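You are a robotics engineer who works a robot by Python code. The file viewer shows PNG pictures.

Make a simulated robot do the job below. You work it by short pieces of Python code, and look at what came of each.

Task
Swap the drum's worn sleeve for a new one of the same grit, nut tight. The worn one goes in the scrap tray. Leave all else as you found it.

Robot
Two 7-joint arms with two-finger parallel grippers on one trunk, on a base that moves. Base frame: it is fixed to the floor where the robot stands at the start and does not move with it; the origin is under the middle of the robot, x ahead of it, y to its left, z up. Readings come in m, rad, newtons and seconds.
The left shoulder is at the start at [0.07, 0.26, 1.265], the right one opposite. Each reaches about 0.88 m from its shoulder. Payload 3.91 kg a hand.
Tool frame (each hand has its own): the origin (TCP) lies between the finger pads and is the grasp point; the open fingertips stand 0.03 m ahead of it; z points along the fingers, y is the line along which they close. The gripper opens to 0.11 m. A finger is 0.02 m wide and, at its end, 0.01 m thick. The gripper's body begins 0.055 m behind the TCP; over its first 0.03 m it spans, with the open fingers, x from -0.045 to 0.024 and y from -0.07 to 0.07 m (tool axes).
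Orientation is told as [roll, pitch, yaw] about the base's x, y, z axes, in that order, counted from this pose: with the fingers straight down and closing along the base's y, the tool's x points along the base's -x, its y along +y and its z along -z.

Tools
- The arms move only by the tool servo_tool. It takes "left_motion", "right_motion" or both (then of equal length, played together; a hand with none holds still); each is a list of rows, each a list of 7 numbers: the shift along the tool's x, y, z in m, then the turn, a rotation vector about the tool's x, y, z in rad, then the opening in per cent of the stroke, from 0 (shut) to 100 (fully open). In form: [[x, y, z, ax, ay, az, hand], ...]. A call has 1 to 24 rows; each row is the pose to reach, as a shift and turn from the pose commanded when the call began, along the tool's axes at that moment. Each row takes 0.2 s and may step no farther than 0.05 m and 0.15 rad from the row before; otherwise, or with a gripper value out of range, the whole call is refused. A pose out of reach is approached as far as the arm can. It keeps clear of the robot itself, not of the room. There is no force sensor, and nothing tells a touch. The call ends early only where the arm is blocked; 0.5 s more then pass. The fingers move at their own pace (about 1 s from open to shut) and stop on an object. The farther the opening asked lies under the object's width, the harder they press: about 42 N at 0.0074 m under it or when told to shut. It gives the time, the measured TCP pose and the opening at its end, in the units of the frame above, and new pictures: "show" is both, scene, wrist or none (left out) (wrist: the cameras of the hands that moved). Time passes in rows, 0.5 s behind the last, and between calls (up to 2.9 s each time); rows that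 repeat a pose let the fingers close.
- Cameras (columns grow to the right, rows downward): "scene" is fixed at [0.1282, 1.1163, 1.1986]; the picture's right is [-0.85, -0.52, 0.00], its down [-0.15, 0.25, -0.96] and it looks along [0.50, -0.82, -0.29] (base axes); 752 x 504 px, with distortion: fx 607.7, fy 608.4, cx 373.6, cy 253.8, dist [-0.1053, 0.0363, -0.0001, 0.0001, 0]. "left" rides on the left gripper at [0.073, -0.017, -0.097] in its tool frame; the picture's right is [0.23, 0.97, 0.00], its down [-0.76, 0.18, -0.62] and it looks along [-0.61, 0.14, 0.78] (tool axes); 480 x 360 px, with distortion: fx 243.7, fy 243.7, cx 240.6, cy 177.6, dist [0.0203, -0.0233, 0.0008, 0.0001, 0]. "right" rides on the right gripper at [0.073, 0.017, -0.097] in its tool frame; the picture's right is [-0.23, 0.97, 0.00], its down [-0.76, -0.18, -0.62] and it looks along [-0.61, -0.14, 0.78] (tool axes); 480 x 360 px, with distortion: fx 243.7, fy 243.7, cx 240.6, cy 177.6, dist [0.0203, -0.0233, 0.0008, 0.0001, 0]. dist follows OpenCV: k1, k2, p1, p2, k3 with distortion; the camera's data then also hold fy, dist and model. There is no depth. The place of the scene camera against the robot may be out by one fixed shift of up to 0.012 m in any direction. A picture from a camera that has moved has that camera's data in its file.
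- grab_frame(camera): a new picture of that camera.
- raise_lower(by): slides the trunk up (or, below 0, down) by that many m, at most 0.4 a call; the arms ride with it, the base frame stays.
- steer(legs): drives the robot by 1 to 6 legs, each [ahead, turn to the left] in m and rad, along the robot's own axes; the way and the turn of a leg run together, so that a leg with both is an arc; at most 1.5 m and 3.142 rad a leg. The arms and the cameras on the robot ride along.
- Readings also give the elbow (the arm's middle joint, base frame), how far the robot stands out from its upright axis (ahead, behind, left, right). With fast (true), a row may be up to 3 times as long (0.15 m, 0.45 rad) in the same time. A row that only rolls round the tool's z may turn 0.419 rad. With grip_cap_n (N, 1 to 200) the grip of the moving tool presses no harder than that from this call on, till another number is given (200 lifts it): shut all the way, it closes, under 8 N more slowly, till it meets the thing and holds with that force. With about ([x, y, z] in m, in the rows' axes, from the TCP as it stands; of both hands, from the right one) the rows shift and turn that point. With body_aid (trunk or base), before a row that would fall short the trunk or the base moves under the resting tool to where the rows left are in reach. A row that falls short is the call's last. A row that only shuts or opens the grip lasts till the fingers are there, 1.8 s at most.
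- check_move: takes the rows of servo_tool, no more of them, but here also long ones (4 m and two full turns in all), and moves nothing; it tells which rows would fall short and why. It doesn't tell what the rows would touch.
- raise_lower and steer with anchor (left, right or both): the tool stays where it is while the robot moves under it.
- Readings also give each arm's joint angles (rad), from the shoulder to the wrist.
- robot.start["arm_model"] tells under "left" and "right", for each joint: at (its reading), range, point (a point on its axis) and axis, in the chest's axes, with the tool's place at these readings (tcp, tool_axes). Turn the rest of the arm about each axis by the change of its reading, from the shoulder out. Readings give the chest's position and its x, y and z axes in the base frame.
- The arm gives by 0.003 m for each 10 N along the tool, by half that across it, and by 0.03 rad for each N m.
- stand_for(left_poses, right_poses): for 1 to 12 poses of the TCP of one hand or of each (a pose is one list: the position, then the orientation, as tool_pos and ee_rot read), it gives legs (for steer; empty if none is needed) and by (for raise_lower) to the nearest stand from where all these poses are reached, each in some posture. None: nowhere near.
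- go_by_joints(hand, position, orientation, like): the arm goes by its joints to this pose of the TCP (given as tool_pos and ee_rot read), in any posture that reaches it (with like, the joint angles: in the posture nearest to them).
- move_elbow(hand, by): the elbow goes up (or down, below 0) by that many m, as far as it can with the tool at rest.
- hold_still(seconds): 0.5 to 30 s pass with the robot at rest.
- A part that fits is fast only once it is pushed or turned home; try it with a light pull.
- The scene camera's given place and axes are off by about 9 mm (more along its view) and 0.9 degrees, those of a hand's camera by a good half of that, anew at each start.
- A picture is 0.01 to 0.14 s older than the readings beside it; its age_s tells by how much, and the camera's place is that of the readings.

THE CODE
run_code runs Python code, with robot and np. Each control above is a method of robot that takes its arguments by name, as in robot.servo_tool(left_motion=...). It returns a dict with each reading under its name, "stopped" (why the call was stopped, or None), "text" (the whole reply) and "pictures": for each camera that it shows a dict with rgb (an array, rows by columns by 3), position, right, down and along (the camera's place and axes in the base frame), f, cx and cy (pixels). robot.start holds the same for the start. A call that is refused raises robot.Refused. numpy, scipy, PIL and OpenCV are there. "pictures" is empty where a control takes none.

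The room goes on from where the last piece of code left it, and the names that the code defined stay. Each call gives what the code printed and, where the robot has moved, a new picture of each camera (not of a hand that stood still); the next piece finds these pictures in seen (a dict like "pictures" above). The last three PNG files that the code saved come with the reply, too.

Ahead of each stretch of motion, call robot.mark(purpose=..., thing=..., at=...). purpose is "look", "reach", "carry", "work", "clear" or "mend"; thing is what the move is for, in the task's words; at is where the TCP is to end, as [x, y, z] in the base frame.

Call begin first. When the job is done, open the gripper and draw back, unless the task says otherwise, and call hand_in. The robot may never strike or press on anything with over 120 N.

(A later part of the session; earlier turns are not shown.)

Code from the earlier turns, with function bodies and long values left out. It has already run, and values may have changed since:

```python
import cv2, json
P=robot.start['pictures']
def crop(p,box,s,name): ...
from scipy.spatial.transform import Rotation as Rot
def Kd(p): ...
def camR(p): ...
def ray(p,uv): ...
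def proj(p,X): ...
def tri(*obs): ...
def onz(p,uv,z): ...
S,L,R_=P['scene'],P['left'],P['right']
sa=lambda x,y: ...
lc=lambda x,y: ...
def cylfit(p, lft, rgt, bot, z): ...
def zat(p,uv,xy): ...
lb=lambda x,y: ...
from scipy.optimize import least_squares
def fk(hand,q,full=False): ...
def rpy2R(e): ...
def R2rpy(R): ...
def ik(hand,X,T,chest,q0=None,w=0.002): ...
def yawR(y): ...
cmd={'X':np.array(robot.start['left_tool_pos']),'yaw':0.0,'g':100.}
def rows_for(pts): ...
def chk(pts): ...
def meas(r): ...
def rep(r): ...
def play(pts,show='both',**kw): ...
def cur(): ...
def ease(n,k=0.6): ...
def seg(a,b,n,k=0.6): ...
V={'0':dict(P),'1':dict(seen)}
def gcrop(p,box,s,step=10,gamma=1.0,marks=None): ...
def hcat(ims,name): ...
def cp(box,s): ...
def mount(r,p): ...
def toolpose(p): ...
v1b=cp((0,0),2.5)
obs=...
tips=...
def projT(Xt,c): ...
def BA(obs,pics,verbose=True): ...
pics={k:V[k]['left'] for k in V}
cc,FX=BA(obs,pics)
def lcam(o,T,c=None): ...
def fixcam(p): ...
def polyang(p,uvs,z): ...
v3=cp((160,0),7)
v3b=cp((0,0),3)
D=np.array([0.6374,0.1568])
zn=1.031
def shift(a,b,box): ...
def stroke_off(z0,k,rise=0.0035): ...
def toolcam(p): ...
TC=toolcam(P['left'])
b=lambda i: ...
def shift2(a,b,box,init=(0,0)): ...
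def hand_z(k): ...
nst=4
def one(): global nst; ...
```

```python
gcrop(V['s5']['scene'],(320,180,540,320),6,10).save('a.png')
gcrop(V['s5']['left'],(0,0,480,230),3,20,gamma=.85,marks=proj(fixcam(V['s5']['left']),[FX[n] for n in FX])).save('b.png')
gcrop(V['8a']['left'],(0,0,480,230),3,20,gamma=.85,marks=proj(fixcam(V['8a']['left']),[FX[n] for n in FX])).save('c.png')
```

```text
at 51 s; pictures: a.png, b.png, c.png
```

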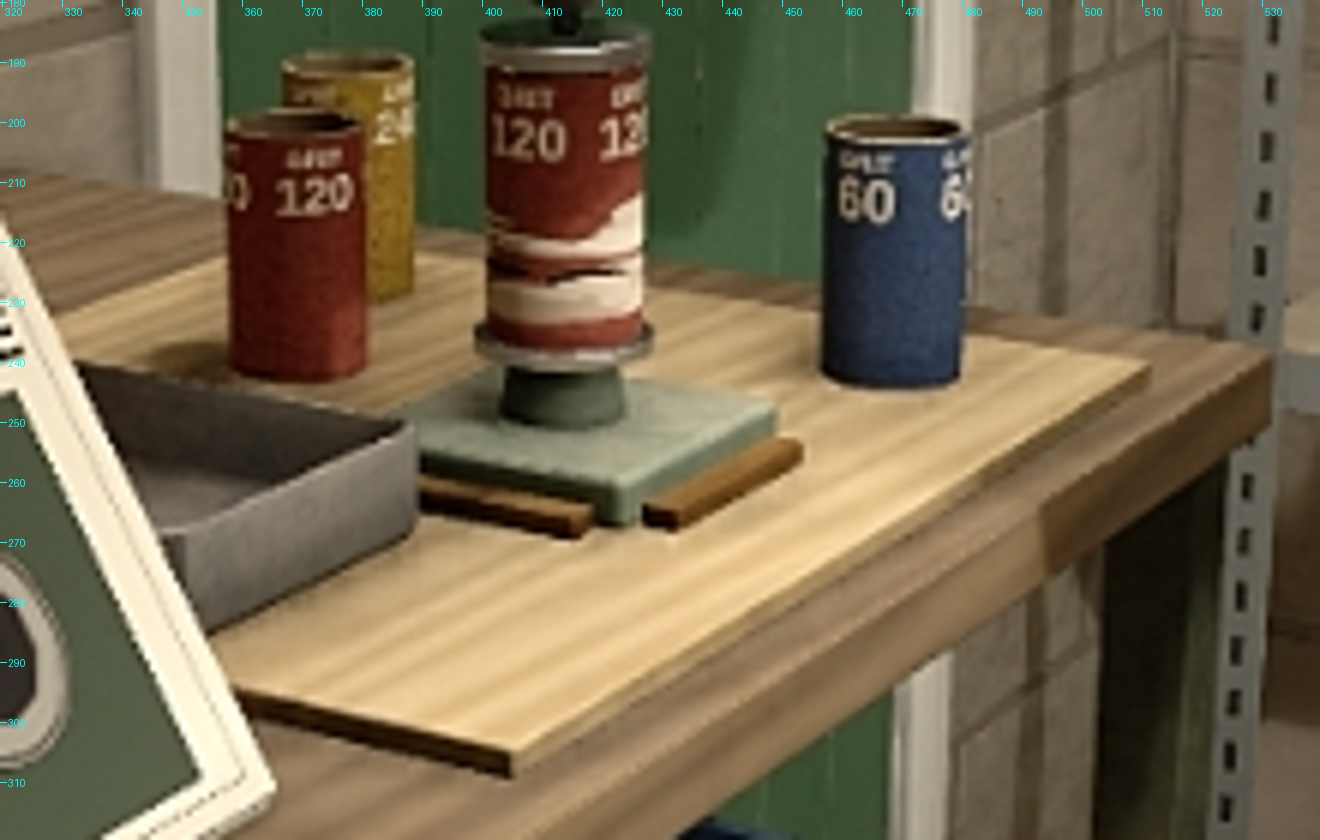

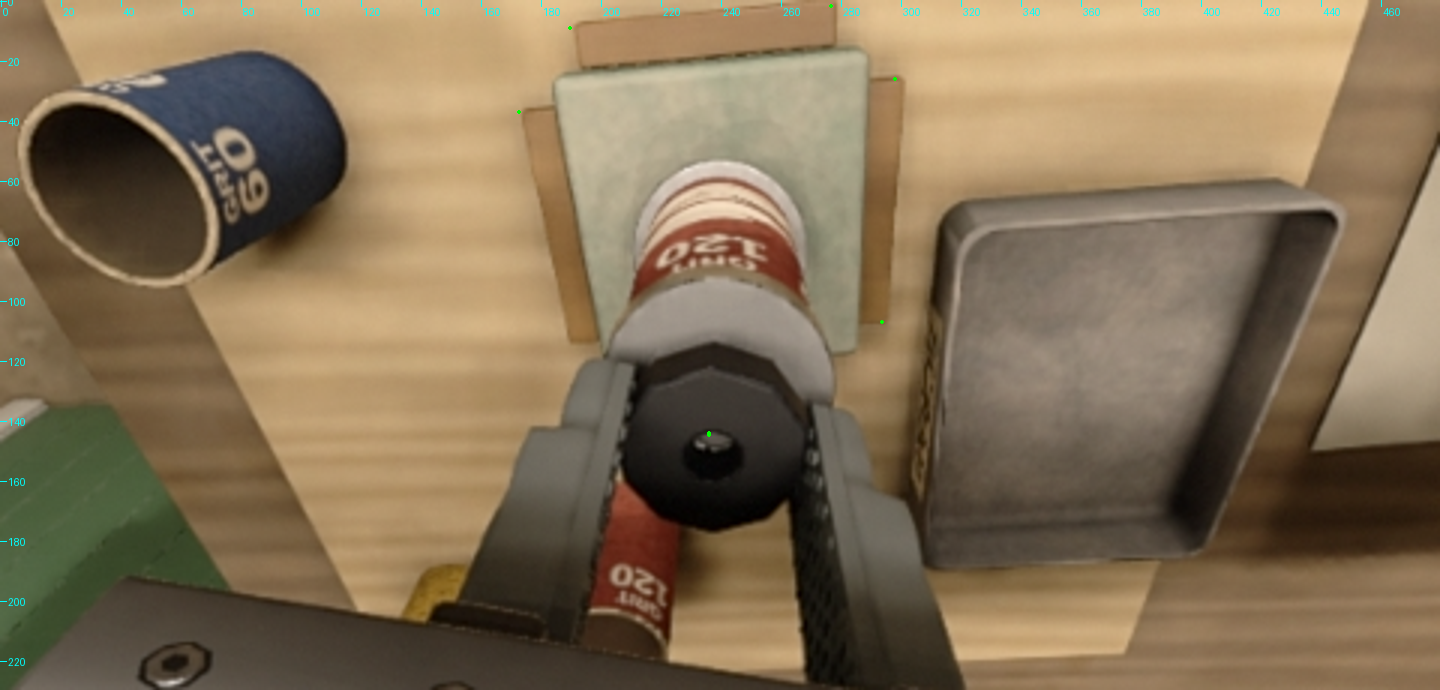

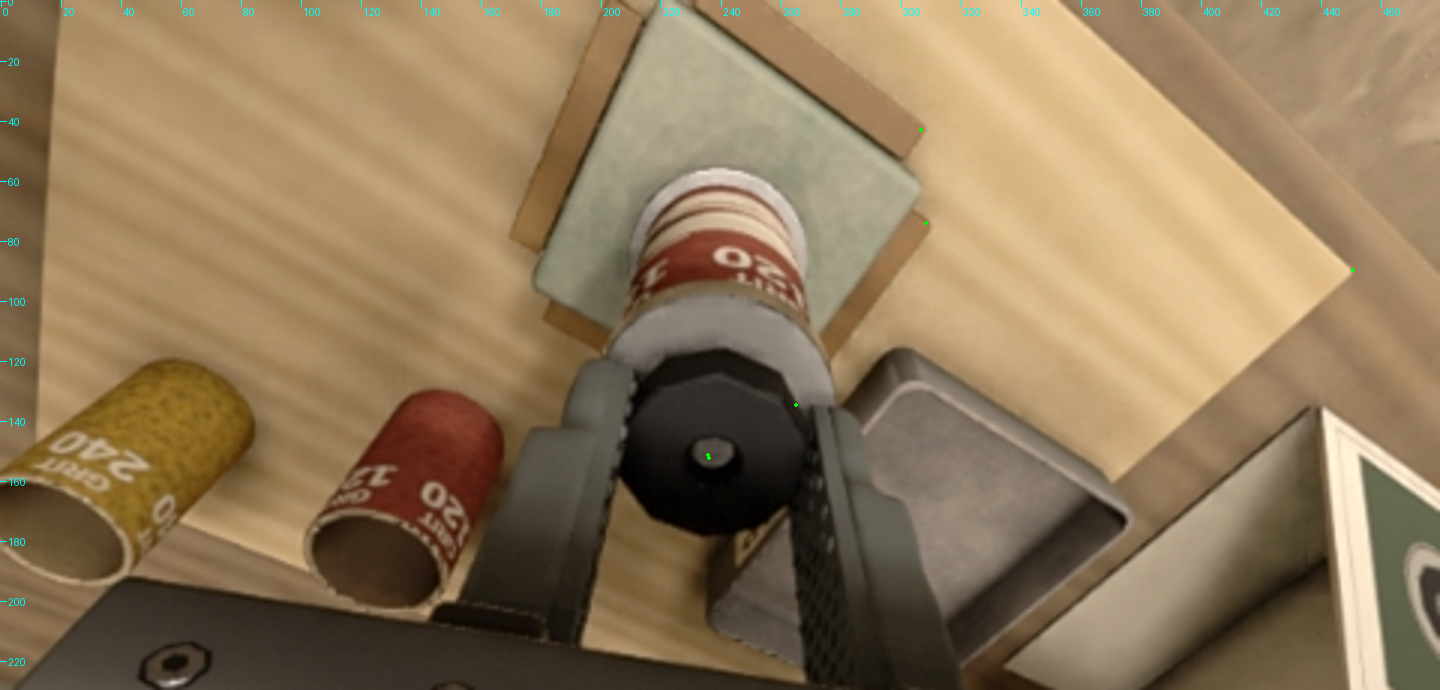

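```python
v6=cp((320,180),6);w3=cp((0,0),3)
obs['3']=dict(nut=(238.0,139.0),cF_p=v3(1043,445),cL_m=v3(993,648),cR_p=v3(90,364),bd_mp=v3b(1212,425),red=v3b(293,434))
obs['s5']=dict(cF_m=w3(573,23),cR_m=w3(522,111),cR_p=w3(570,343),cL_m=w3(903,77),cL_p=w3(889,321),bd_pp=w3(1125,653))
obs['8a']=dict(cF_p=w3(925,128),cL_m=w3(931,224),cR_p=w3(509,237),bd_mp=w3(1354,269),red=w3(378,558))
obs['1']['red']=v1b(690,473);obs['2']['cR_p']=None;del obs['2']['cR_p']
for k in ['s5','8a']:pics[k]=V[k]['left']
sobs=dict(bd_mp=v6(511,751),bd_mm=v6(1150,364),cF_p=v6(679,510),cL_m=v6(578,517),nut=(413.6,175.2),red=v6(295,122))
stip={'1':(418.0,140.0),'2':(418.4,147.9),'3':(414.4,173.4)}
KS,DS=Kd(S);RS=camR(S)
def projS(X,s):
    Xc=(np.atleast_2d(X)-(S['position']+s[:3]))@(Rot.from_rotvec(s[3:6]).as_matrix()@RS).T
    return cv2.projectPoints(Xc,np.zeros(3),np.zeros(3),KS,DS)[0][:,0]
def BA2():
    names=sorted({n for v in obs.values() for n in v if sum(n in w for w in obs.values())>1});vs=list(obs)
    X0=[tri(*[(pics[v],obs[v][n]) for v in vs if n in obs[v]])[0] for n in names]
    tp={v:toolpose(pics[v]) for v in vs};n0=17+6*len(vs)
    def f(x):
        c=x[:6];tw,tz,ty=x[6:9];s=x[9:15];zb,zc=x[15]+0.859,x[16]+0.866;d=x[17:n0].reshape(-1,6);X=x[n0:].reshape(-1,3)
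        res=[c[:3]/0.003,c[3:]/0.006,[tw/0.001,tz/0.001,ty/0.0005],s[:3]/0.01,s[3:]/0.01]
        for t,uv in tips:
            t=np.array([t[0]+np.sign(t[0])*tw,t[1]+np.sign(t[1])*ty,t[2]+tz]);res.append((projT(t,c)[0]-uv)/0.5)
        for i,v in enumerate(vs):
            o,T=tp[v];o=o+d[i,:3];T=Rot.from_rotvec(d[i,3:]).as_matrix()@T;res+=[d[i,:3]/0.001,d[i,3:]/0.003]
            for n,uv in obs[v].items():
                if n in names: res.append((projT(T.T@(X[names.index(n)]-o),c)[0]-uv)/0.5)
            if v in stip: res.append((projS(o+T@[0,0,0.03+tz],s)[0]-stip[v])/0.5)
        for n,uv in sobs.items(): res.append((projS(X[names.index(n)],s)[0]-uv)/0.5)
        for j,n in enumerate(names):
            if n[:2]=='bd':res.append([(X[j,2]-zb)/0.0003])
            if n[0]=='c':res.append([(X[j,2]-zc)/0.0003])
        return np.concatenate(res)
    s=least_squares(f,np.r_[np.zeros(n0),np.ravel(X0)],x_scale=0.001,loss='soft_l1',f_scale=2)
    X=dict(zip(names,s.x[n0:].reshape(-1,3)))
    print('cost',2*s.cost,'dof',len(s.fun)-len(s.x),'cam',s.x[:9],'scene',s.x[9:15]);
    for v,d in zip(vs,s.x[17:n0].reshape(-1,6)):print(v,tp[v][0]+d[:3],d)
    for n in X:print(n,X[n])
    return s.x[:6],s.x[9:15],X
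cc,ss,FX=BA2()
def fixS(p):
    q=dict(p);Rm=Rot.from_rotvec(ss[3:6]).as_matrix()@RS;q.update(position=S['position']+ss[:3],right=Rm[0],down=Rm[1],along=Rm[2]);return q
SC=fixS(S);TC=toolcam(P['left'])
for n,row in dict(nuttop=175.2,knobbot=181.7,washtop=185,washbot=189.2,flangetop=235.3).items(): print(n,zat(SC,(413.7,row),FX['nut'][:2]))
q=fixcam(V['s5']['left'])
print('tray rim',[onz(q,w3(*u),0.895) for u in [(955,232),(1345,203),(1205,552),(928,568)]])
print('card',onz(fixcam(V['8a']['left']),w3(1320,406),0.852))
```

```text
cost 56.82770990743002 dof 77 cam [ 0.0006  0.0032 -0.0034 -0.0072  0.0088  0.0033 -0.0003  0.0003  0.0003] scene [ 0.0024 -0.0055  0.0009  0.0077  0.0064 -0.0102]
0 [0.5327 0.3431 1.0928] [ 0.0001 -0.0003  0.0002 -0.0004  0.001  -0.0014]
1 [0.6234 0.1676 1.1082] [-0.0008  0.0002 -0.0001  0.0001  0.0009 -0.0013]
2 [0.6211 0.1676 1.0943] [-0.0001  0.0007  0.0002  0.0005  0.      0.0003]
3 [0.6359 0.1565 1.0472] [ 0.0009 -0.     -0.0003 -0.0007 -0.0002  0.0029]
s5 [0.6359 0.1568 1.0403] [ 0.0001 -0.0008 -0.001  -0.0011  0.      0.0005]
8a [0.6357 0.157  1.0329] [-0.0002  0.0003  0.0009 -0.0003 -0.0004 -0.0013]
bd_mm [ 0.5183 -0.0457  0.8589]
bd_mp [0.5368 0.3696 0.8589]
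bd_pp [0.8929 0.3537 0.8589]
cF_m [0.5728 0.1194 0.8667]
cF_p [0.5764 0.1997 0.8667]
cL_m [0.5988 0.2203 0.8666]
cL_p [0.6792 0.2168 0.8668]
cR_m [0.5934 0.0971 0.8668]
cR_p [0.6738 0.0933 0.8667]
nut [0.6362 0.1569 1.0128]
red [0.7693 0.0967 0.9415]
stud [0.6366 0.1568 1.0109]
nuttop [0.6367 0.1571 1.013 ]
knobbot [0.6366 0.1571 1.0012]
washtop [0.6366 0.1571 0.9952]
washbot [0.6365 0.1571 0.9876]
flangetop [0.636  0.1568 0.9016]
tray rim [array([0.6403, 0.2342, 0.895 ]), array([0.6454, 0.356 , 0.895 ]), array([0.7894, 0.352 , 0.895 ]), array([0.7849, 0.2332, 0.895 ])]
card [0.579  0.4164 0.852 ]
at 51 s; pictures: none, as the robot has not moved
```

```python
def path(wps,rad=0.03,vmax=0.045,acc=0.018,v0=0.008,v1=0.005,start=None):
    W=[cur() if start is None else np.array(start,float)]+[np.array(w,float) for w in wps]
    def dist(a,b): return max(np.linalg.norm(a[:3]-b[:3]),abs(a[3]-b[3])*vmax/0.14,1e-6)
    Q=[W[0]]
    for i in range(1,len(W)-1):
        a,b,c=W[i-1:i+2];ra=min(rad/dist(a,b),0.5);rc=min(rad/dist(b,c),0.5);p=b+(a-b)*ra;n=b+(c-b)*rc
        Q+=[(1-t)**2*p+2*t*(1-t)*b+t*t*n for t in np.linspace(0,1,12)]
    Q.append(W[-1]);Q=np.array(Q)
    s=np.r_[0,np.cumsum([dist(a,b) for a,b in zip(Q[:-1],Q[1:])])];Ls=s[-1]
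    u=np.linspace(0,Ls,600);v=np.minimum(vmax,np.minimum(np.sqrt(v0**2+2*acc*u),np.sqrt(v1**2+1.2*acc*(Ls-u))))
    t=np.r_[0,np.cumsum(np.diff(u)/(0.5*(v[1:]+v[:-1])))];n=int(np.ceil(t[-1]))
    uu=np.interp(np.arange(1,n+1)/n*t[-1],t,u)
    return [np.array([np.interp(x,s,Q[:,j]) for j in range(5)]) for x in uu]
NP=np.array([0.573,0.32]);ynut=-1.0
pts=path([[*D,1.085,-0.35,0],[*NP,1.05,ynut,0],[*NP,0.896,ynut,0]],rad=0.02,acc=0.012)
print(np.array(pts));print(robot.check_move(left_motion=rows_for(pts))['text'])
robot.mark(purpose='carry',thing='nut',at=[*NP,0.896])
r=play(pts);V['n1']=r['pictures']
hcat([gcrop(V['n1']['left'],(170,70,310,210),4.5,10,gamma=.6),gcrop(V['n1']['scene'],(360,160,450,310),5,10,gamma=.7)],'a.png')
```

```text
[[ 0.6374  0.1568  1.0535 -0.35    0.    ]
 [ 0.6364  0.1592  1.0771 -0.3597  0.    ]
 [ 0.6259  0.1859  1.0788 -0.4659  0.    ]
 [ 0.6128  0.2192  1.0716 -0.5986  0.    ]
 [ 0.5995  0.2528  1.0644 -0.7323  0.    ]
 [ 0.5863  0.2863  1.0572 -0.866   0.    ]
 [ 0.5738  0.3179  1.0424 -0.9917  0.    ]
 [ 0.573   0.32    1.0019 -1.      0.    ]
 [ 0.573   0.32    0.9676 -1.      0.    ]
 [ 0.573   0.32    0.9399 -1.      0.    ]
 [ 0.573   0.32    0.9187 -1.      0.    ]
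 [ 0.573   0.32    0.9041 -1.      0.    ]
 [ 0.573   0.32    0.896  -1.      0.    ]]
every row is in reach
t 53.7 stopped None pos [0.5717, 0.3212, 0.9073] rot [0.007, -0.001, -0.997] gap 0.0003 
 q [1.691, 0.812, -2.131, 2.094, -1.117, -0.161, 1.796] chest [0.147, -0.0019, 1.2605] 
 cmd {'X': array([0.573, 0.32 , 0.896]), 'yaw': -1.0, 'g': 0.0}
at 54 s; pictures: scene, left, a.png
```

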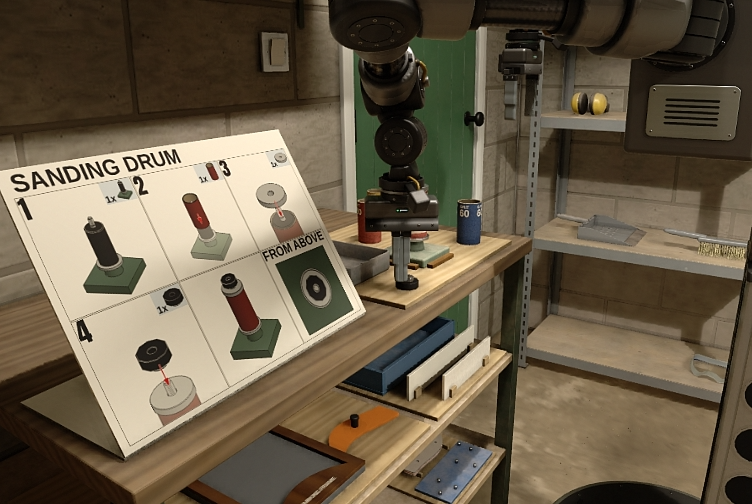

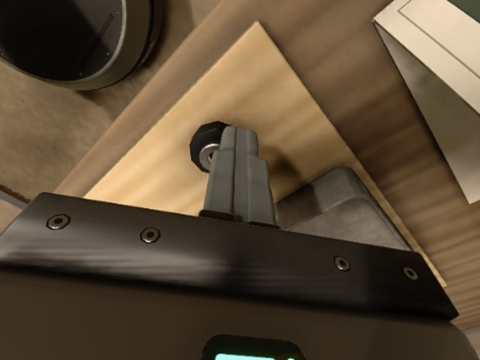

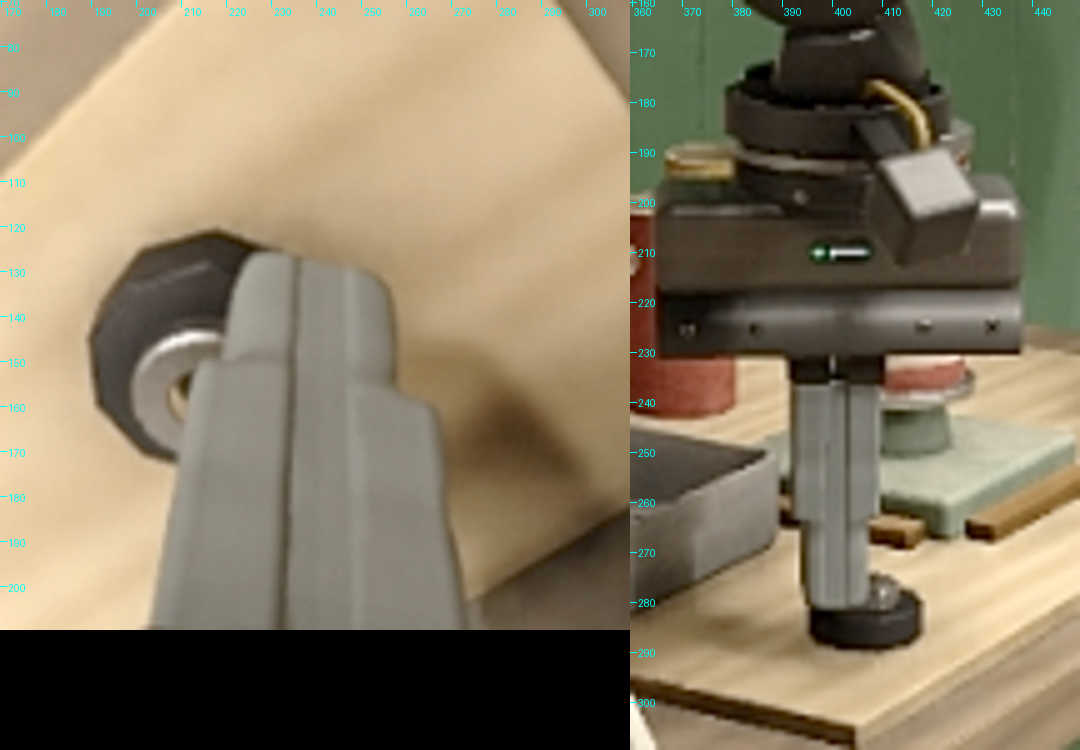

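```python
robot.mark(purpose='mend',thing='nut',at=[*NP,0.96])
r=play([[*NP,0.906,ynut,0],[*NP,0.918,ynut,0],[*NP,0.94,ynut,30],[*NP,0.96,ynut,62]]);V['n2']=r['pictures']
hcat([gcrop(V['n2']['left'],(170,60,310,200),4.5,10,gamma=.6),gcrop(V['n2']['scene'],(360,160,450,310),5,10,gamma=.7)],'a.png')
print('base',shift(V['3']['scene'],V['n2']['scene'],(425,246,450,262)))
```

```text
t 54.9 stopped None pos [0.5706, 0.3209, 0.9594] rot [0.006, 0.006, -0.998] gap 0.0688 
 q [1.813, 0.833, -2.082, 2.175, -1.215, -0.052, 1.866] chest [0.1477, -0.0006, 1.2604] 
 cmd {'X': array([0.573, 0.32 , 0.96 ]), 'yaw': -1.0, 'g': 62.0}
base [ 0.53 -0.19  0.93]
at 55 s; pictures: scene, left, a.png
```

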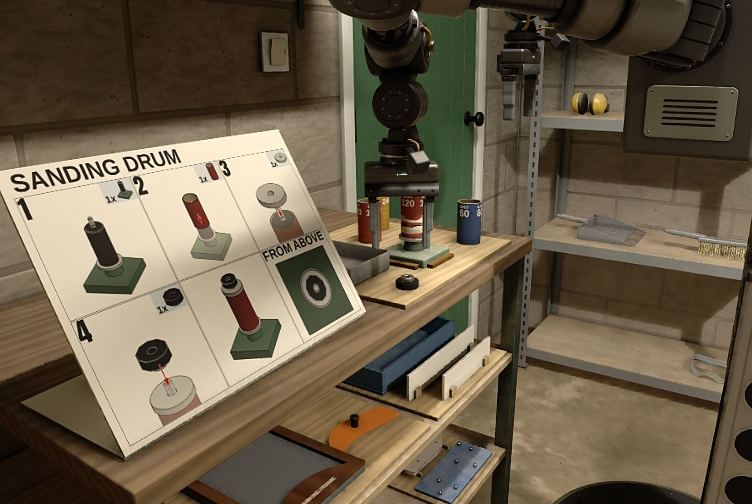

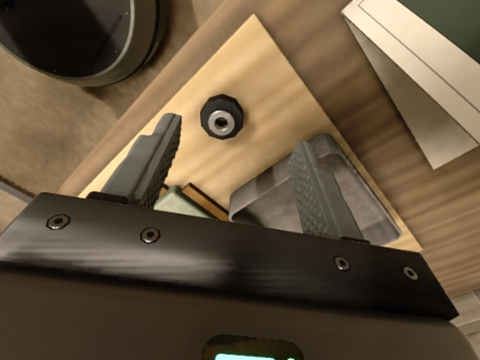

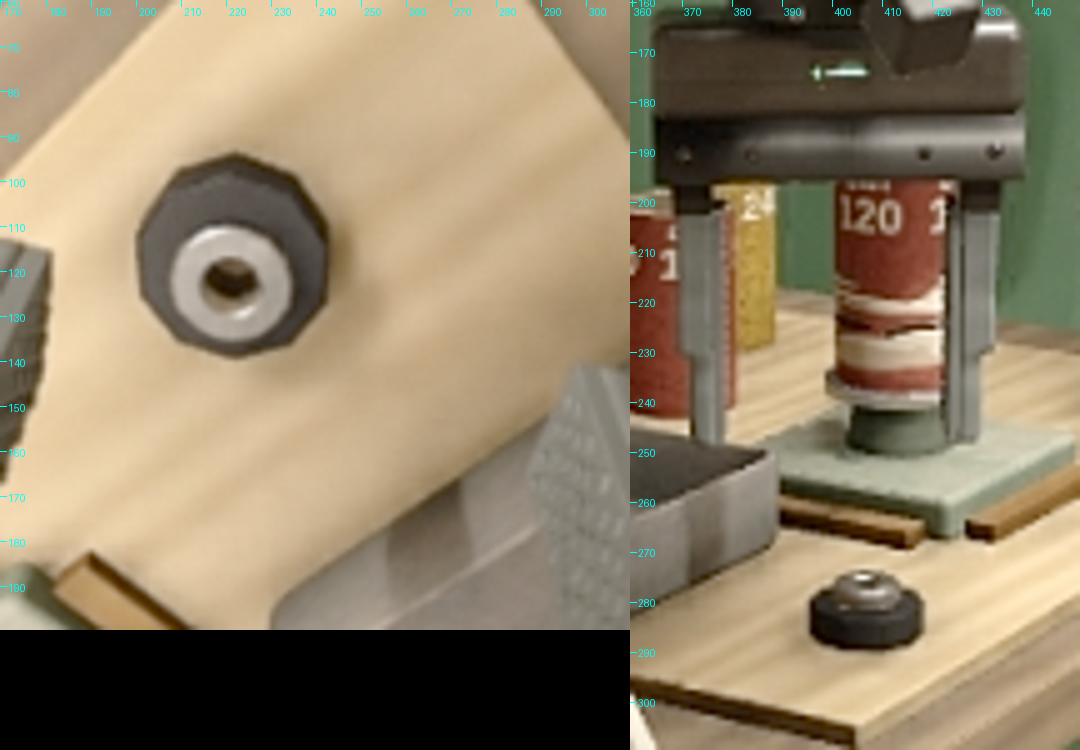

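```python
q=fixcam(V['n2']['left']);a45=cp((170,60),4.5)
print('nut collar',onz(q,a45(229,288),0.877),tri((q,a45(229,288)),(SC,cp((360,160),5)(866-630,579))))
print('table edge',[onz(q,u,0.851) for u in [(52,192),(120,108),(215,5)]])
yw=-1.57
pts=path([[0.58,0.295,1.075,-1.15,62],[*D,1.075,yw,62],[*D,1.0175,yw,62]],rad=0.035)
print(np.array(pts));print(robot.check_move(left_motion=rows_for(pts))['text'])
robot.mark(purpose='reach',thing='washer',at=[*D,1.0175])
r=play(pts);V['w0']=r['pictures']
hcat([gcrop(V['w0']['left'],(160,70,320,210),4.5,10,gamma=.6,marks=projT([[0,0,0.0222],[0,0,0.0065]],cc)),gcrop(V['w0']['scene'],(385,155,445,215),10,5,gamma=.7)],'a.png')
```

```text
nut collar [0.5719 0.3012 0.877 ] (array([0.5713, 0.3018, 0.8787]), [0.0002, 0.0002])
table edge [array([0.5023, 0.09  , 0.851 ]), array([0.5062, 0.2374, 0.851 ]), array([0.5148, 0.3545, 0.851 ])]
[[ 0.5739  0.3168  0.9747 -1.0191 62.    ]
 [ 0.5757  0.3104  1.0043 -1.0578 62.    ]
 [ 0.5782  0.3015  1.0444 -1.1105 62.    ]
 [ 0.5878  0.2762  1.0731 -1.2058 62.    ]
 [ 0.6037  0.238   1.075  -1.3231 62.    ]
 [ 0.6196  0.1997  1.075  -1.4396 62.    ]
 [ 0.6333  0.1667  1.0692 -1.54   62.    ]
 [ 0.6374  0.1568  1.0451 -1.57   62.    ]
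 [ 0.6374  0.1568  1.0267 -1.57   62.    ]
 [ 0.6374  0.1568  1.0175 -1.57   62.    ]]
every row is in reach
t 57.4 stopped None pos [0.637, 0.1567, 1.0162] rot [0.0, 0.003, -1.57] gap 0.0688 
 q [1.911, 0.36, -2.032, 1.932, -1.148, 0.182, 1.541] chest [0.1483, 0.0002, 1.2628] 
 cmd {'X': array([0.6374, 0.1568, 1.0175]), 'yaw': -1.57, 'g': 62.0}
at 57 s; pictures: scene, left, a.png
```

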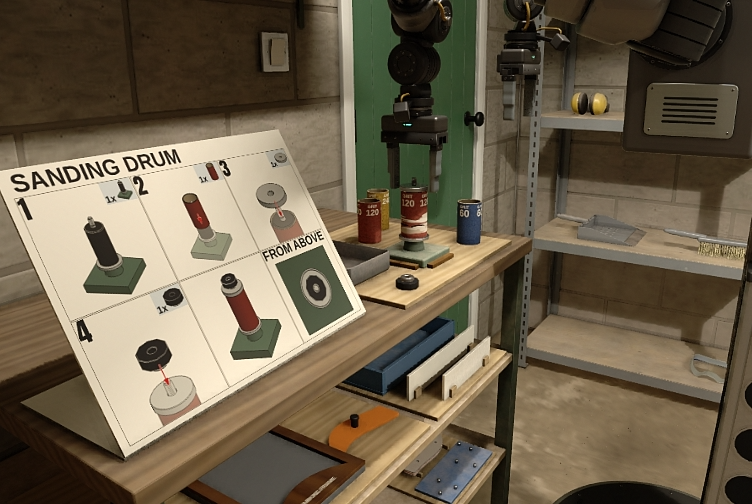

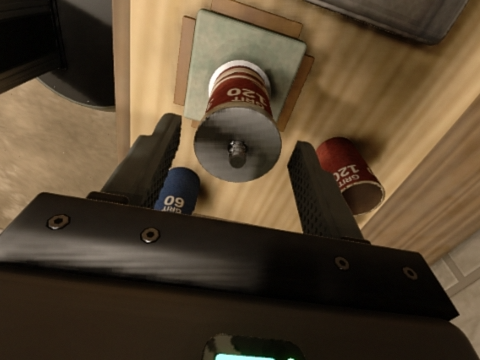

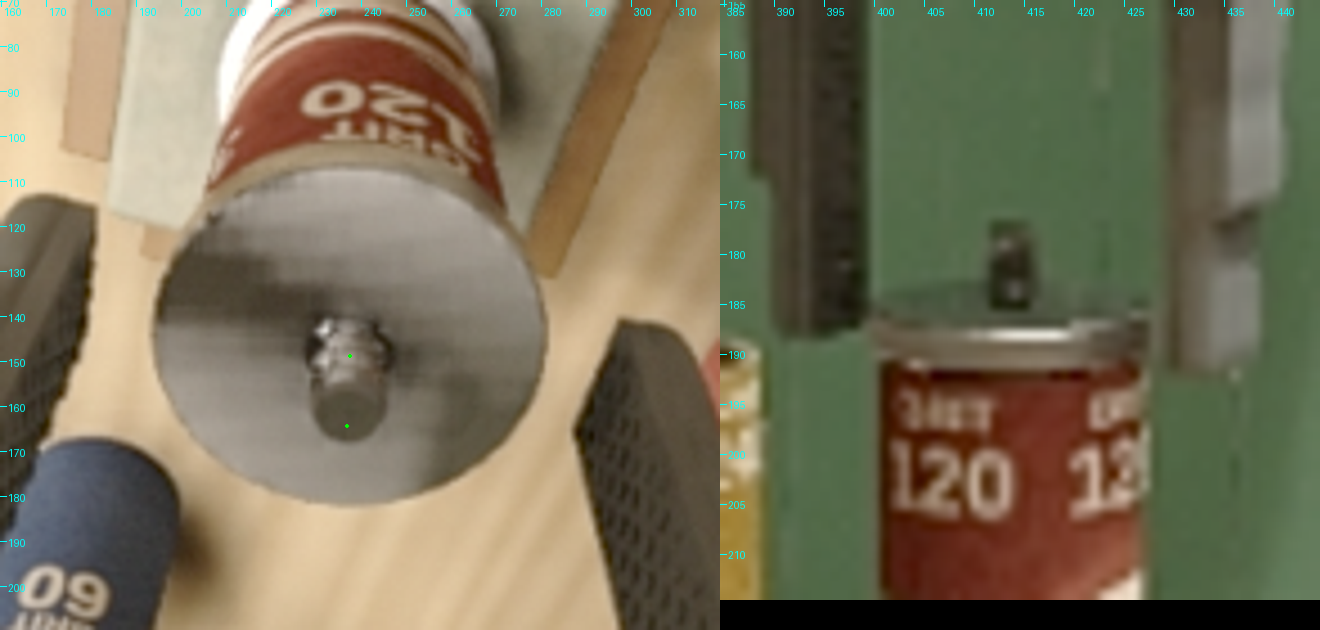

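```python
zw=1.0162
r=play([[*D,zw,yw,52],[*D,zw,yw,0]],grip_cap_n=15);V['w1']=r['pictures']
WP=np.array([0.776,0.18])
robot.mark(purpose='carry',thing='washer',at=[*WP,0.89])
r=play([[*D,zw+d,yw,0] for d in (0.004,0.010,0.018,0.027,0.035)]);V['w2']=r['pictures']
hcat([gcrop(V[k]['left'],(170,70,310,210),4.5,10,gamma=.6) for k in ('w1','w2')],'a.png')
hcat([gcrop(V[k]['scene'],(385,145,445,215),10,5,gamma=.7) for k in ('w1','w2')],'b.png')
```

```text
t 59.0 stopped None pos [0.6357, 0.1592, 1.0157] rot [0.0, 0.001, -1.57] gap 0.0516 
 q [1.908, 0.361, -2.032, 1.93, -1.15, 0.18, 1.536] chest [0.1481, 0.0006, 1.2628] 
 cmd {'X': array([0.6374, 0.1568, 1.0162]), 'yaw': -1.57, 'g': 0.0}
t 60.4 stopped None pos [0.6365, 0.1569, 1.0503] rot [0.0, 0.001, -1.57] gap 0.0516 
 q [1.969, 0.368, -1.995, 1.941, -1.187, 0.25, 1.545] chest [0.1483, 0.0007, 1.2628] 
 cmd {'X': array([0.6374, 0.1568, 1.0512]), 'yaw': -1.57, 'g': 0.0}
at 60 s; pictures: scene, left, a.png, b.png
```

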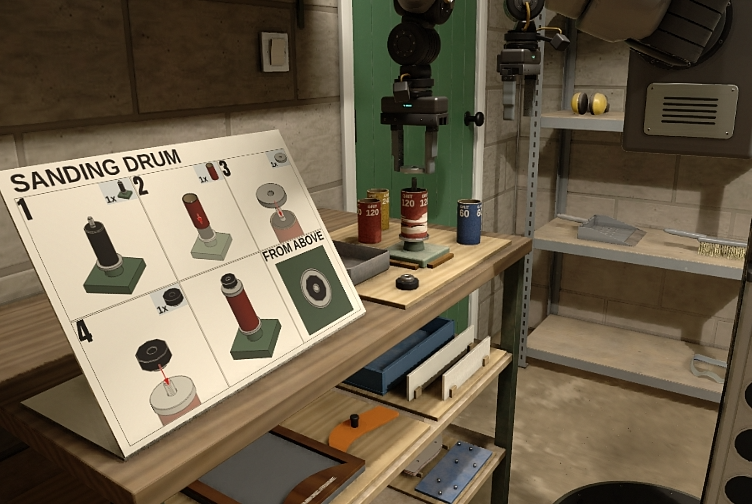

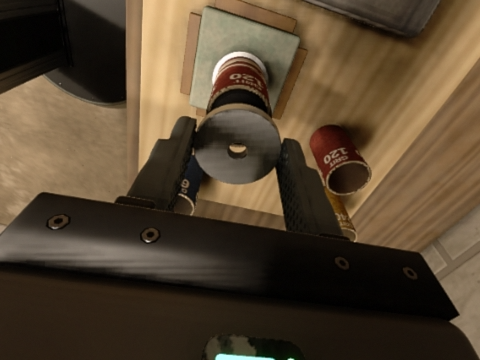

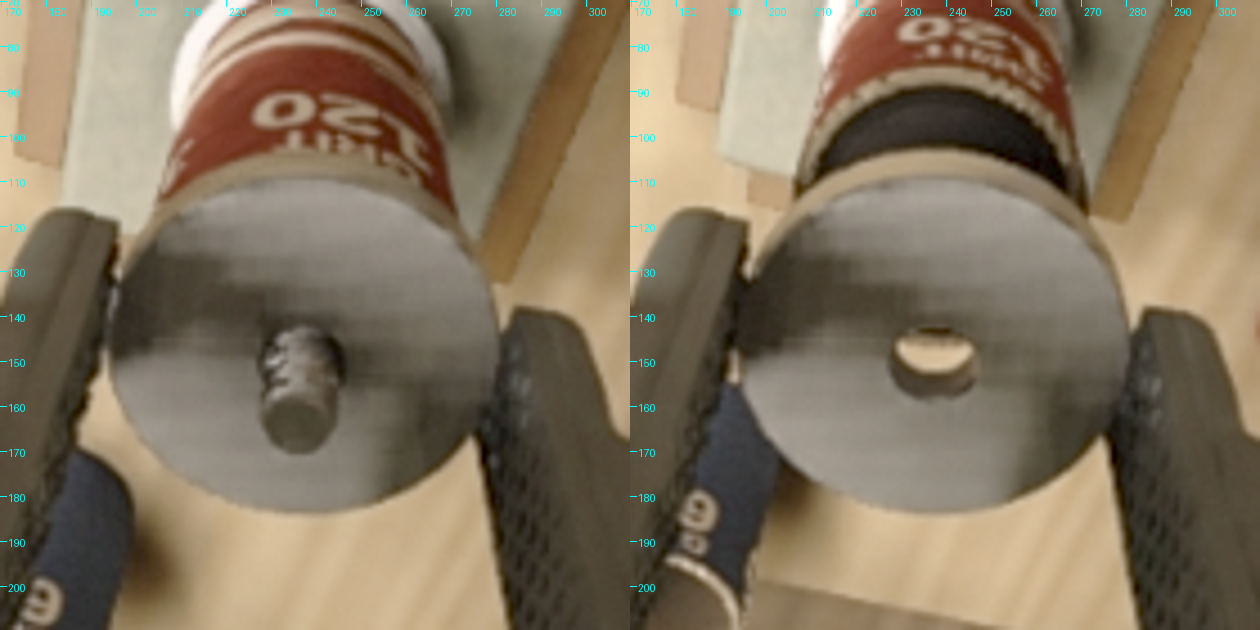

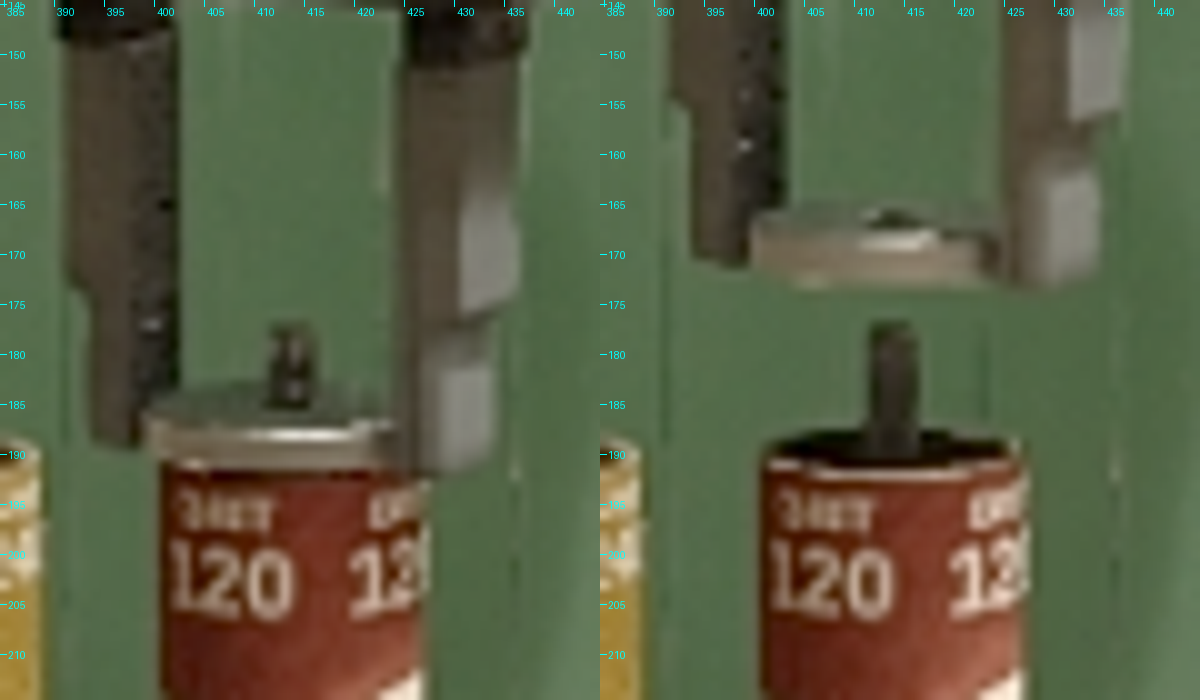

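```python
pts=path([[0.68,0.165,1.062,yw,0],[*WP,1.04,yw,0],[*WP,0.8905,yw,0]],rad=0.04,vmax=0.035,acc=0.008,v0=0.004,v1=0.003)
print(np.array(pts));print(robot.check_move(left_motion=rows_for(pts))['text'])
r=play(pts);V['w3']=r['pictures']
hcat([gcrop(V[k]['left'],(170,70,310,210),4.5,10,gamma=.6) for k in ('w2','w3')],'a.png')
```

```text
[[ 0.6449  0.1582  1.0531 -1.57    0.    ]
 [ 0.6597  0.1611  1.0568 -1.57    0.    ]
 [ 0.6825  0.1652  1.0585 -1.57    0.    ]
 [ 0.7129  0.1701  1.0544 -1.57    0.    ]
 [ 0.746   0.1753  1.0463 -1.57    0.    ]
 [ 0.7711  0.1792  1.0244 -1.57    0.    ]
 [ 0.776   0.18    0.992  -1.57    0.    ]
 [ 0.776   0.18    0.9635 -1.57    0.    ]
 [ 0.776   0.18    0.9396 -1.57    0.    ]
 [ 0.776   0.18    0.9203 -1.57    0.    ]
 [ 0.776   0.18    0.9057 -1.57    0.    ]
 [ 0.776   0.18    0.8958 -1.57    0.    ]
 [ 0.776   0.18    0.8905 -1.57    0.    ]]
every row is in reach
t 63.4 stopped None pos [0.7739, 0.1815, 0.8899] rot [-0.001, 0.001, -1.572] gap 0.0516 
 q [1.625, 0.178, -2.217, 1.134, -1.004, 0.304, 1.031] chest [0.1484, -0.0004, 1.2633] 
 cmd {'X': array([0.776 , 0.18  , 0.8905]), 'yaw': -1.57, 'g': 0.0}
at 63 s; pictures: scene, left, a.png
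```

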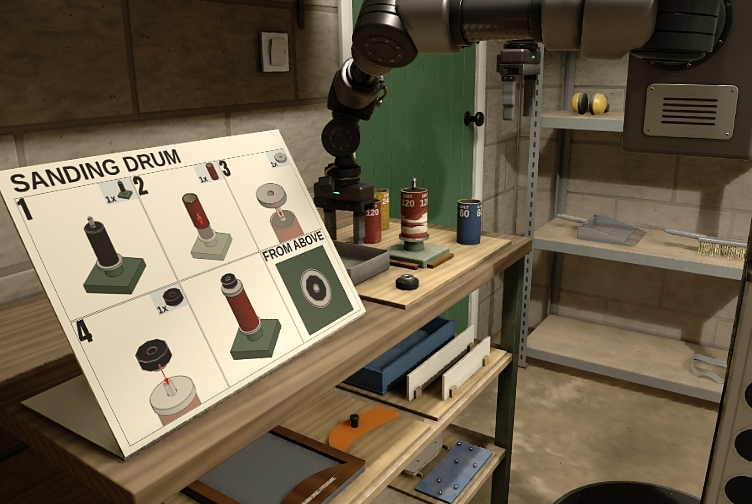

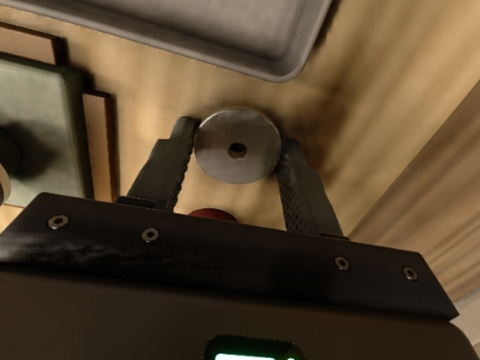

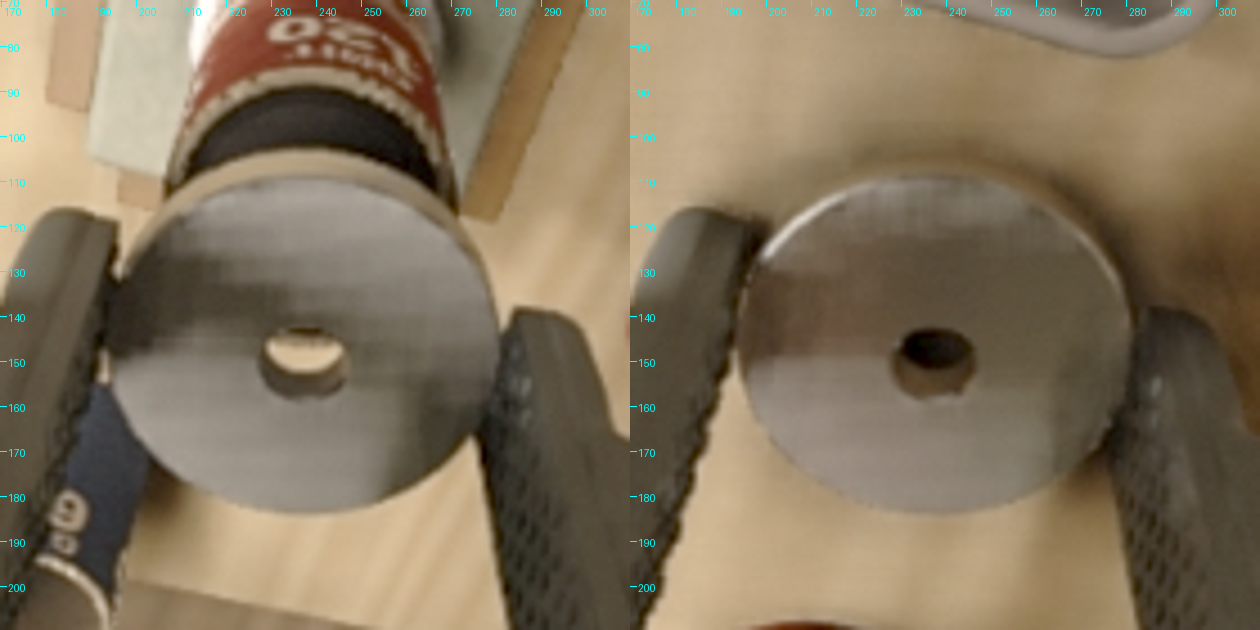

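```python
robot.mark(purpose='clear',thing='washer',at=[*WP,0.8905])
r=play([[*WP,0.8905,yw,62]]);V['w4']=r['pictures']
zs=0.97
robot.mark(purpose='reach',thing='worn sleeve',at=[*D,zs])
pts=path([[*WP,1.05,yw,62],[0.70,0.167,1.075,yw,62],[*D,1.07,yw,62],[*D,zs,yw,62]],rad=0.035)
print(np.array(pts));print(robot.check_move(left_motion=rows_for(pts))['text'])
r=play(pts);V['o0']=r['pictures']
hcat([gcrop(V['w4']['left'],(170,70,310,210),4.5,10,gamma=.6),gcrop(V['o0']['left'],(160,90,320,240),4.2,10,gamma=.6)],'a.png')
gcrop(V['o0']['scene'],(375,155,455,275),7,5,gamma=.7).save('b.png')
```

```text
t 64.2 stopped None pos [0.7742, 0.1809, 0.8893] rot [-0.001, 0.001, -1.572] gap 0.0687 
 q [1.627, 0.178, -2.217, 1.134, -1.004, 0.305, 1.03] chest [0.1482, -0.0005, 1.2633] 
 cmd {'X': array([0.776 , 0.18  , 0.8905]), 'yaw': -1.57, 'g': 62.0}
[[ 0.776   0.18    0.9054 -1.57   62.    ]
 [ 0.776   0.18    0.9354 -1.57   62.    ]
 [ 0.776   0.18    0.9763 -1.57   62.    ]
 [ 0.7759  0.18    1.0175 -1.57   62.    ]
 [ 0.7586  0.177   1.0532 -1.57   62.    ]
 [ 0.7207  0.1706  1.0677 -1.57   62.    ]
 [ 0.6805  0.1638  1.073  -1.57   62.    ]
 [ 0.6437  0.1578  1.0598 -1.57   62.    ]
 [ 0.6374  0.1568  1.0246 -1.57   62.    ]
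 [ 0.6374  0.1568  0.9973 -1.57   62.    ]
 [ 0.6374  0.1568  0.9791 -1.57   62.    ]
 [ 0.6374  0.1568  0.97   -1.57   62.    ]]
every row is in reach
t 67.1 stopped None pos [0.6353, 0.1567, 0.9706] rot [-0.001, 0.001, -1.572] gap 0.0687 
 q [1.801, 0.351, -2.046, 1.895, -1.134, 0.086, 1.513] chest [0.1488, 0.0003, 1.2645] 
 cmd {'X': array([0.6374, 0.1568, 0.97  ]), 'yaw': -1.57, 'g': 62.0}
at 67 s; pictures: scene, left, a.png, b.png
```

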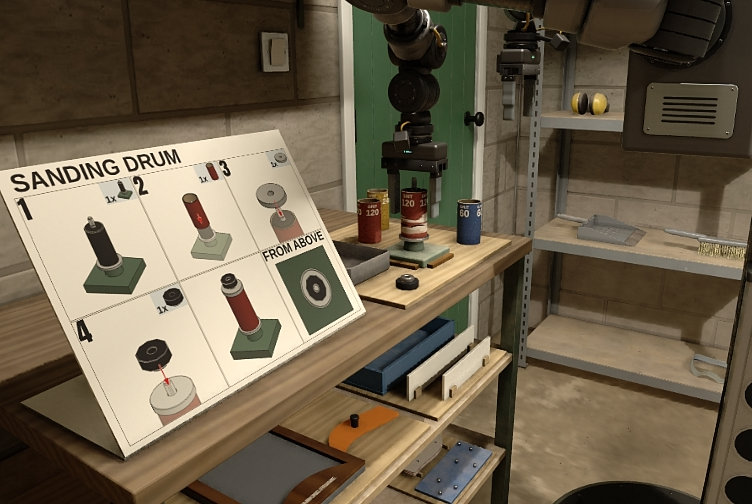

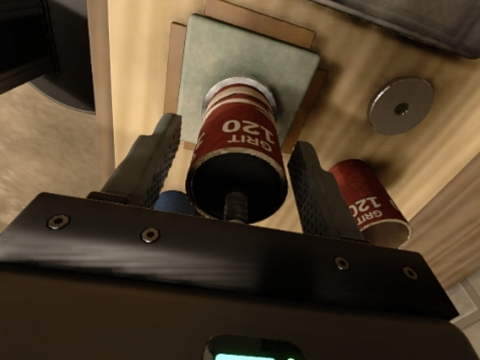

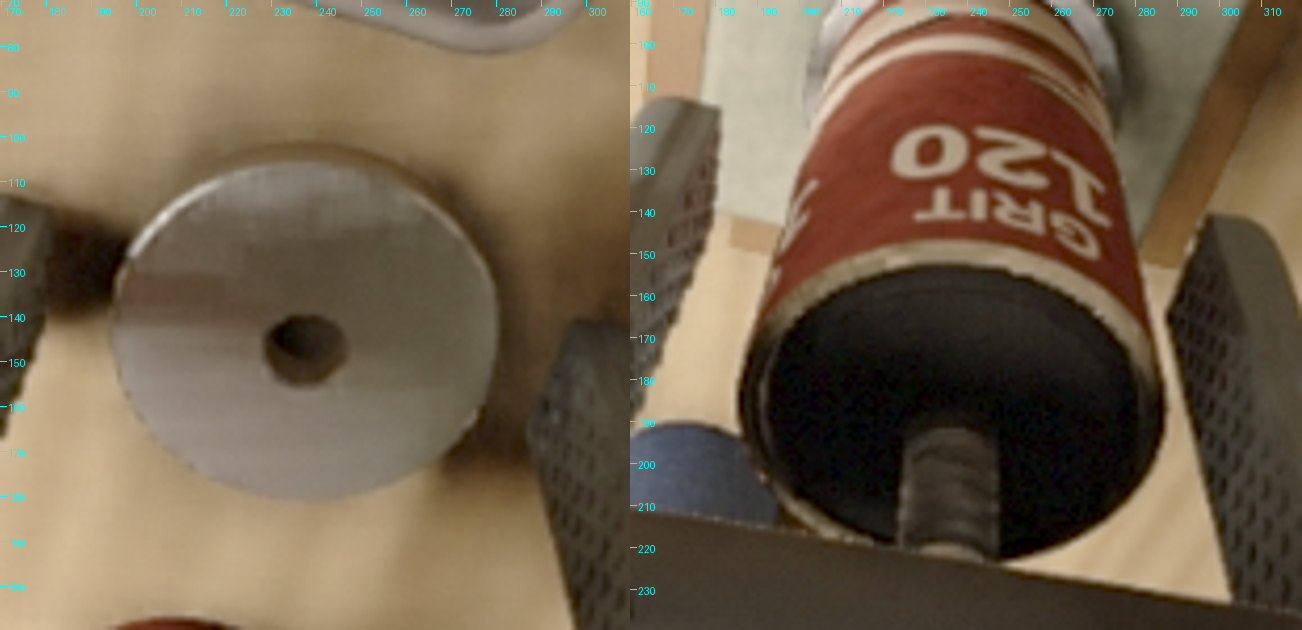

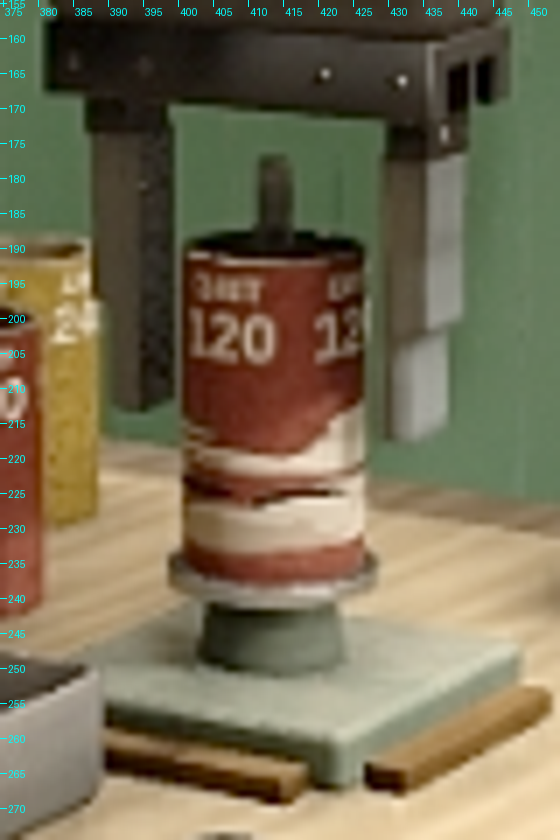

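```python
r=play([[*D,zs,yw,50],[*D,zs,yw,0]],grip_cap_n=18);V['o1']=r['pictures']
robot.mark(purpose='work',thing='worn sleeve',at=[*D,zs+0.12])
r=play([[*D,zs+d,yw,0] for d in (0.003,0.007,0.012)]);V['o2']=r['pictures']
print('base',shift(V['o1']['scene'],V['o2']['scene'],(415,246,450,262)))
hcat([gcrop(V[k]['left'],(160,60,320,240),4,10,gamma=.6) for k in ('o1','o2')],'a.png')
hcat([gcrop(V[k]['scene'],(375,155,455,275),7,5,gamma=.7) for k in ('o1','o2')],'b.png')
```

```text
t 68.6 stopped None pos [0.6353, 0.1563, 0.9706] rot [-0.002, 0.0, -1.57] gap 0.0471 
 q [1.801, 0.351, -2.046, 1.894, -1.134, 0.087, 1.513] chest [0.1487, 0.0003, 1.2645] 
 cmd {'X': array([0.6374, 0.1568, 0.97  ]), 'yaw': -1.57, 'g': 0.0}
t 69.8 stopped None pos [0.6358, 0.1583, 0.9822] rot [-0.002, 0.0, -1.57] gap 0.0463 
 q [1.824, 0.354, -2.032, 1.904, -1.148, 0.108, 1.52] chest [0.1488, 0.0003, 1.2645] 
 cmd {'X': array([0.6374, 0.1568, 0.982 ]), 'yaw': -1.57, 'g': 0.0}
base [ 0.01 -0.02  1.  ]
at 70 s; pictures: scene, left, a.png, b.png
```

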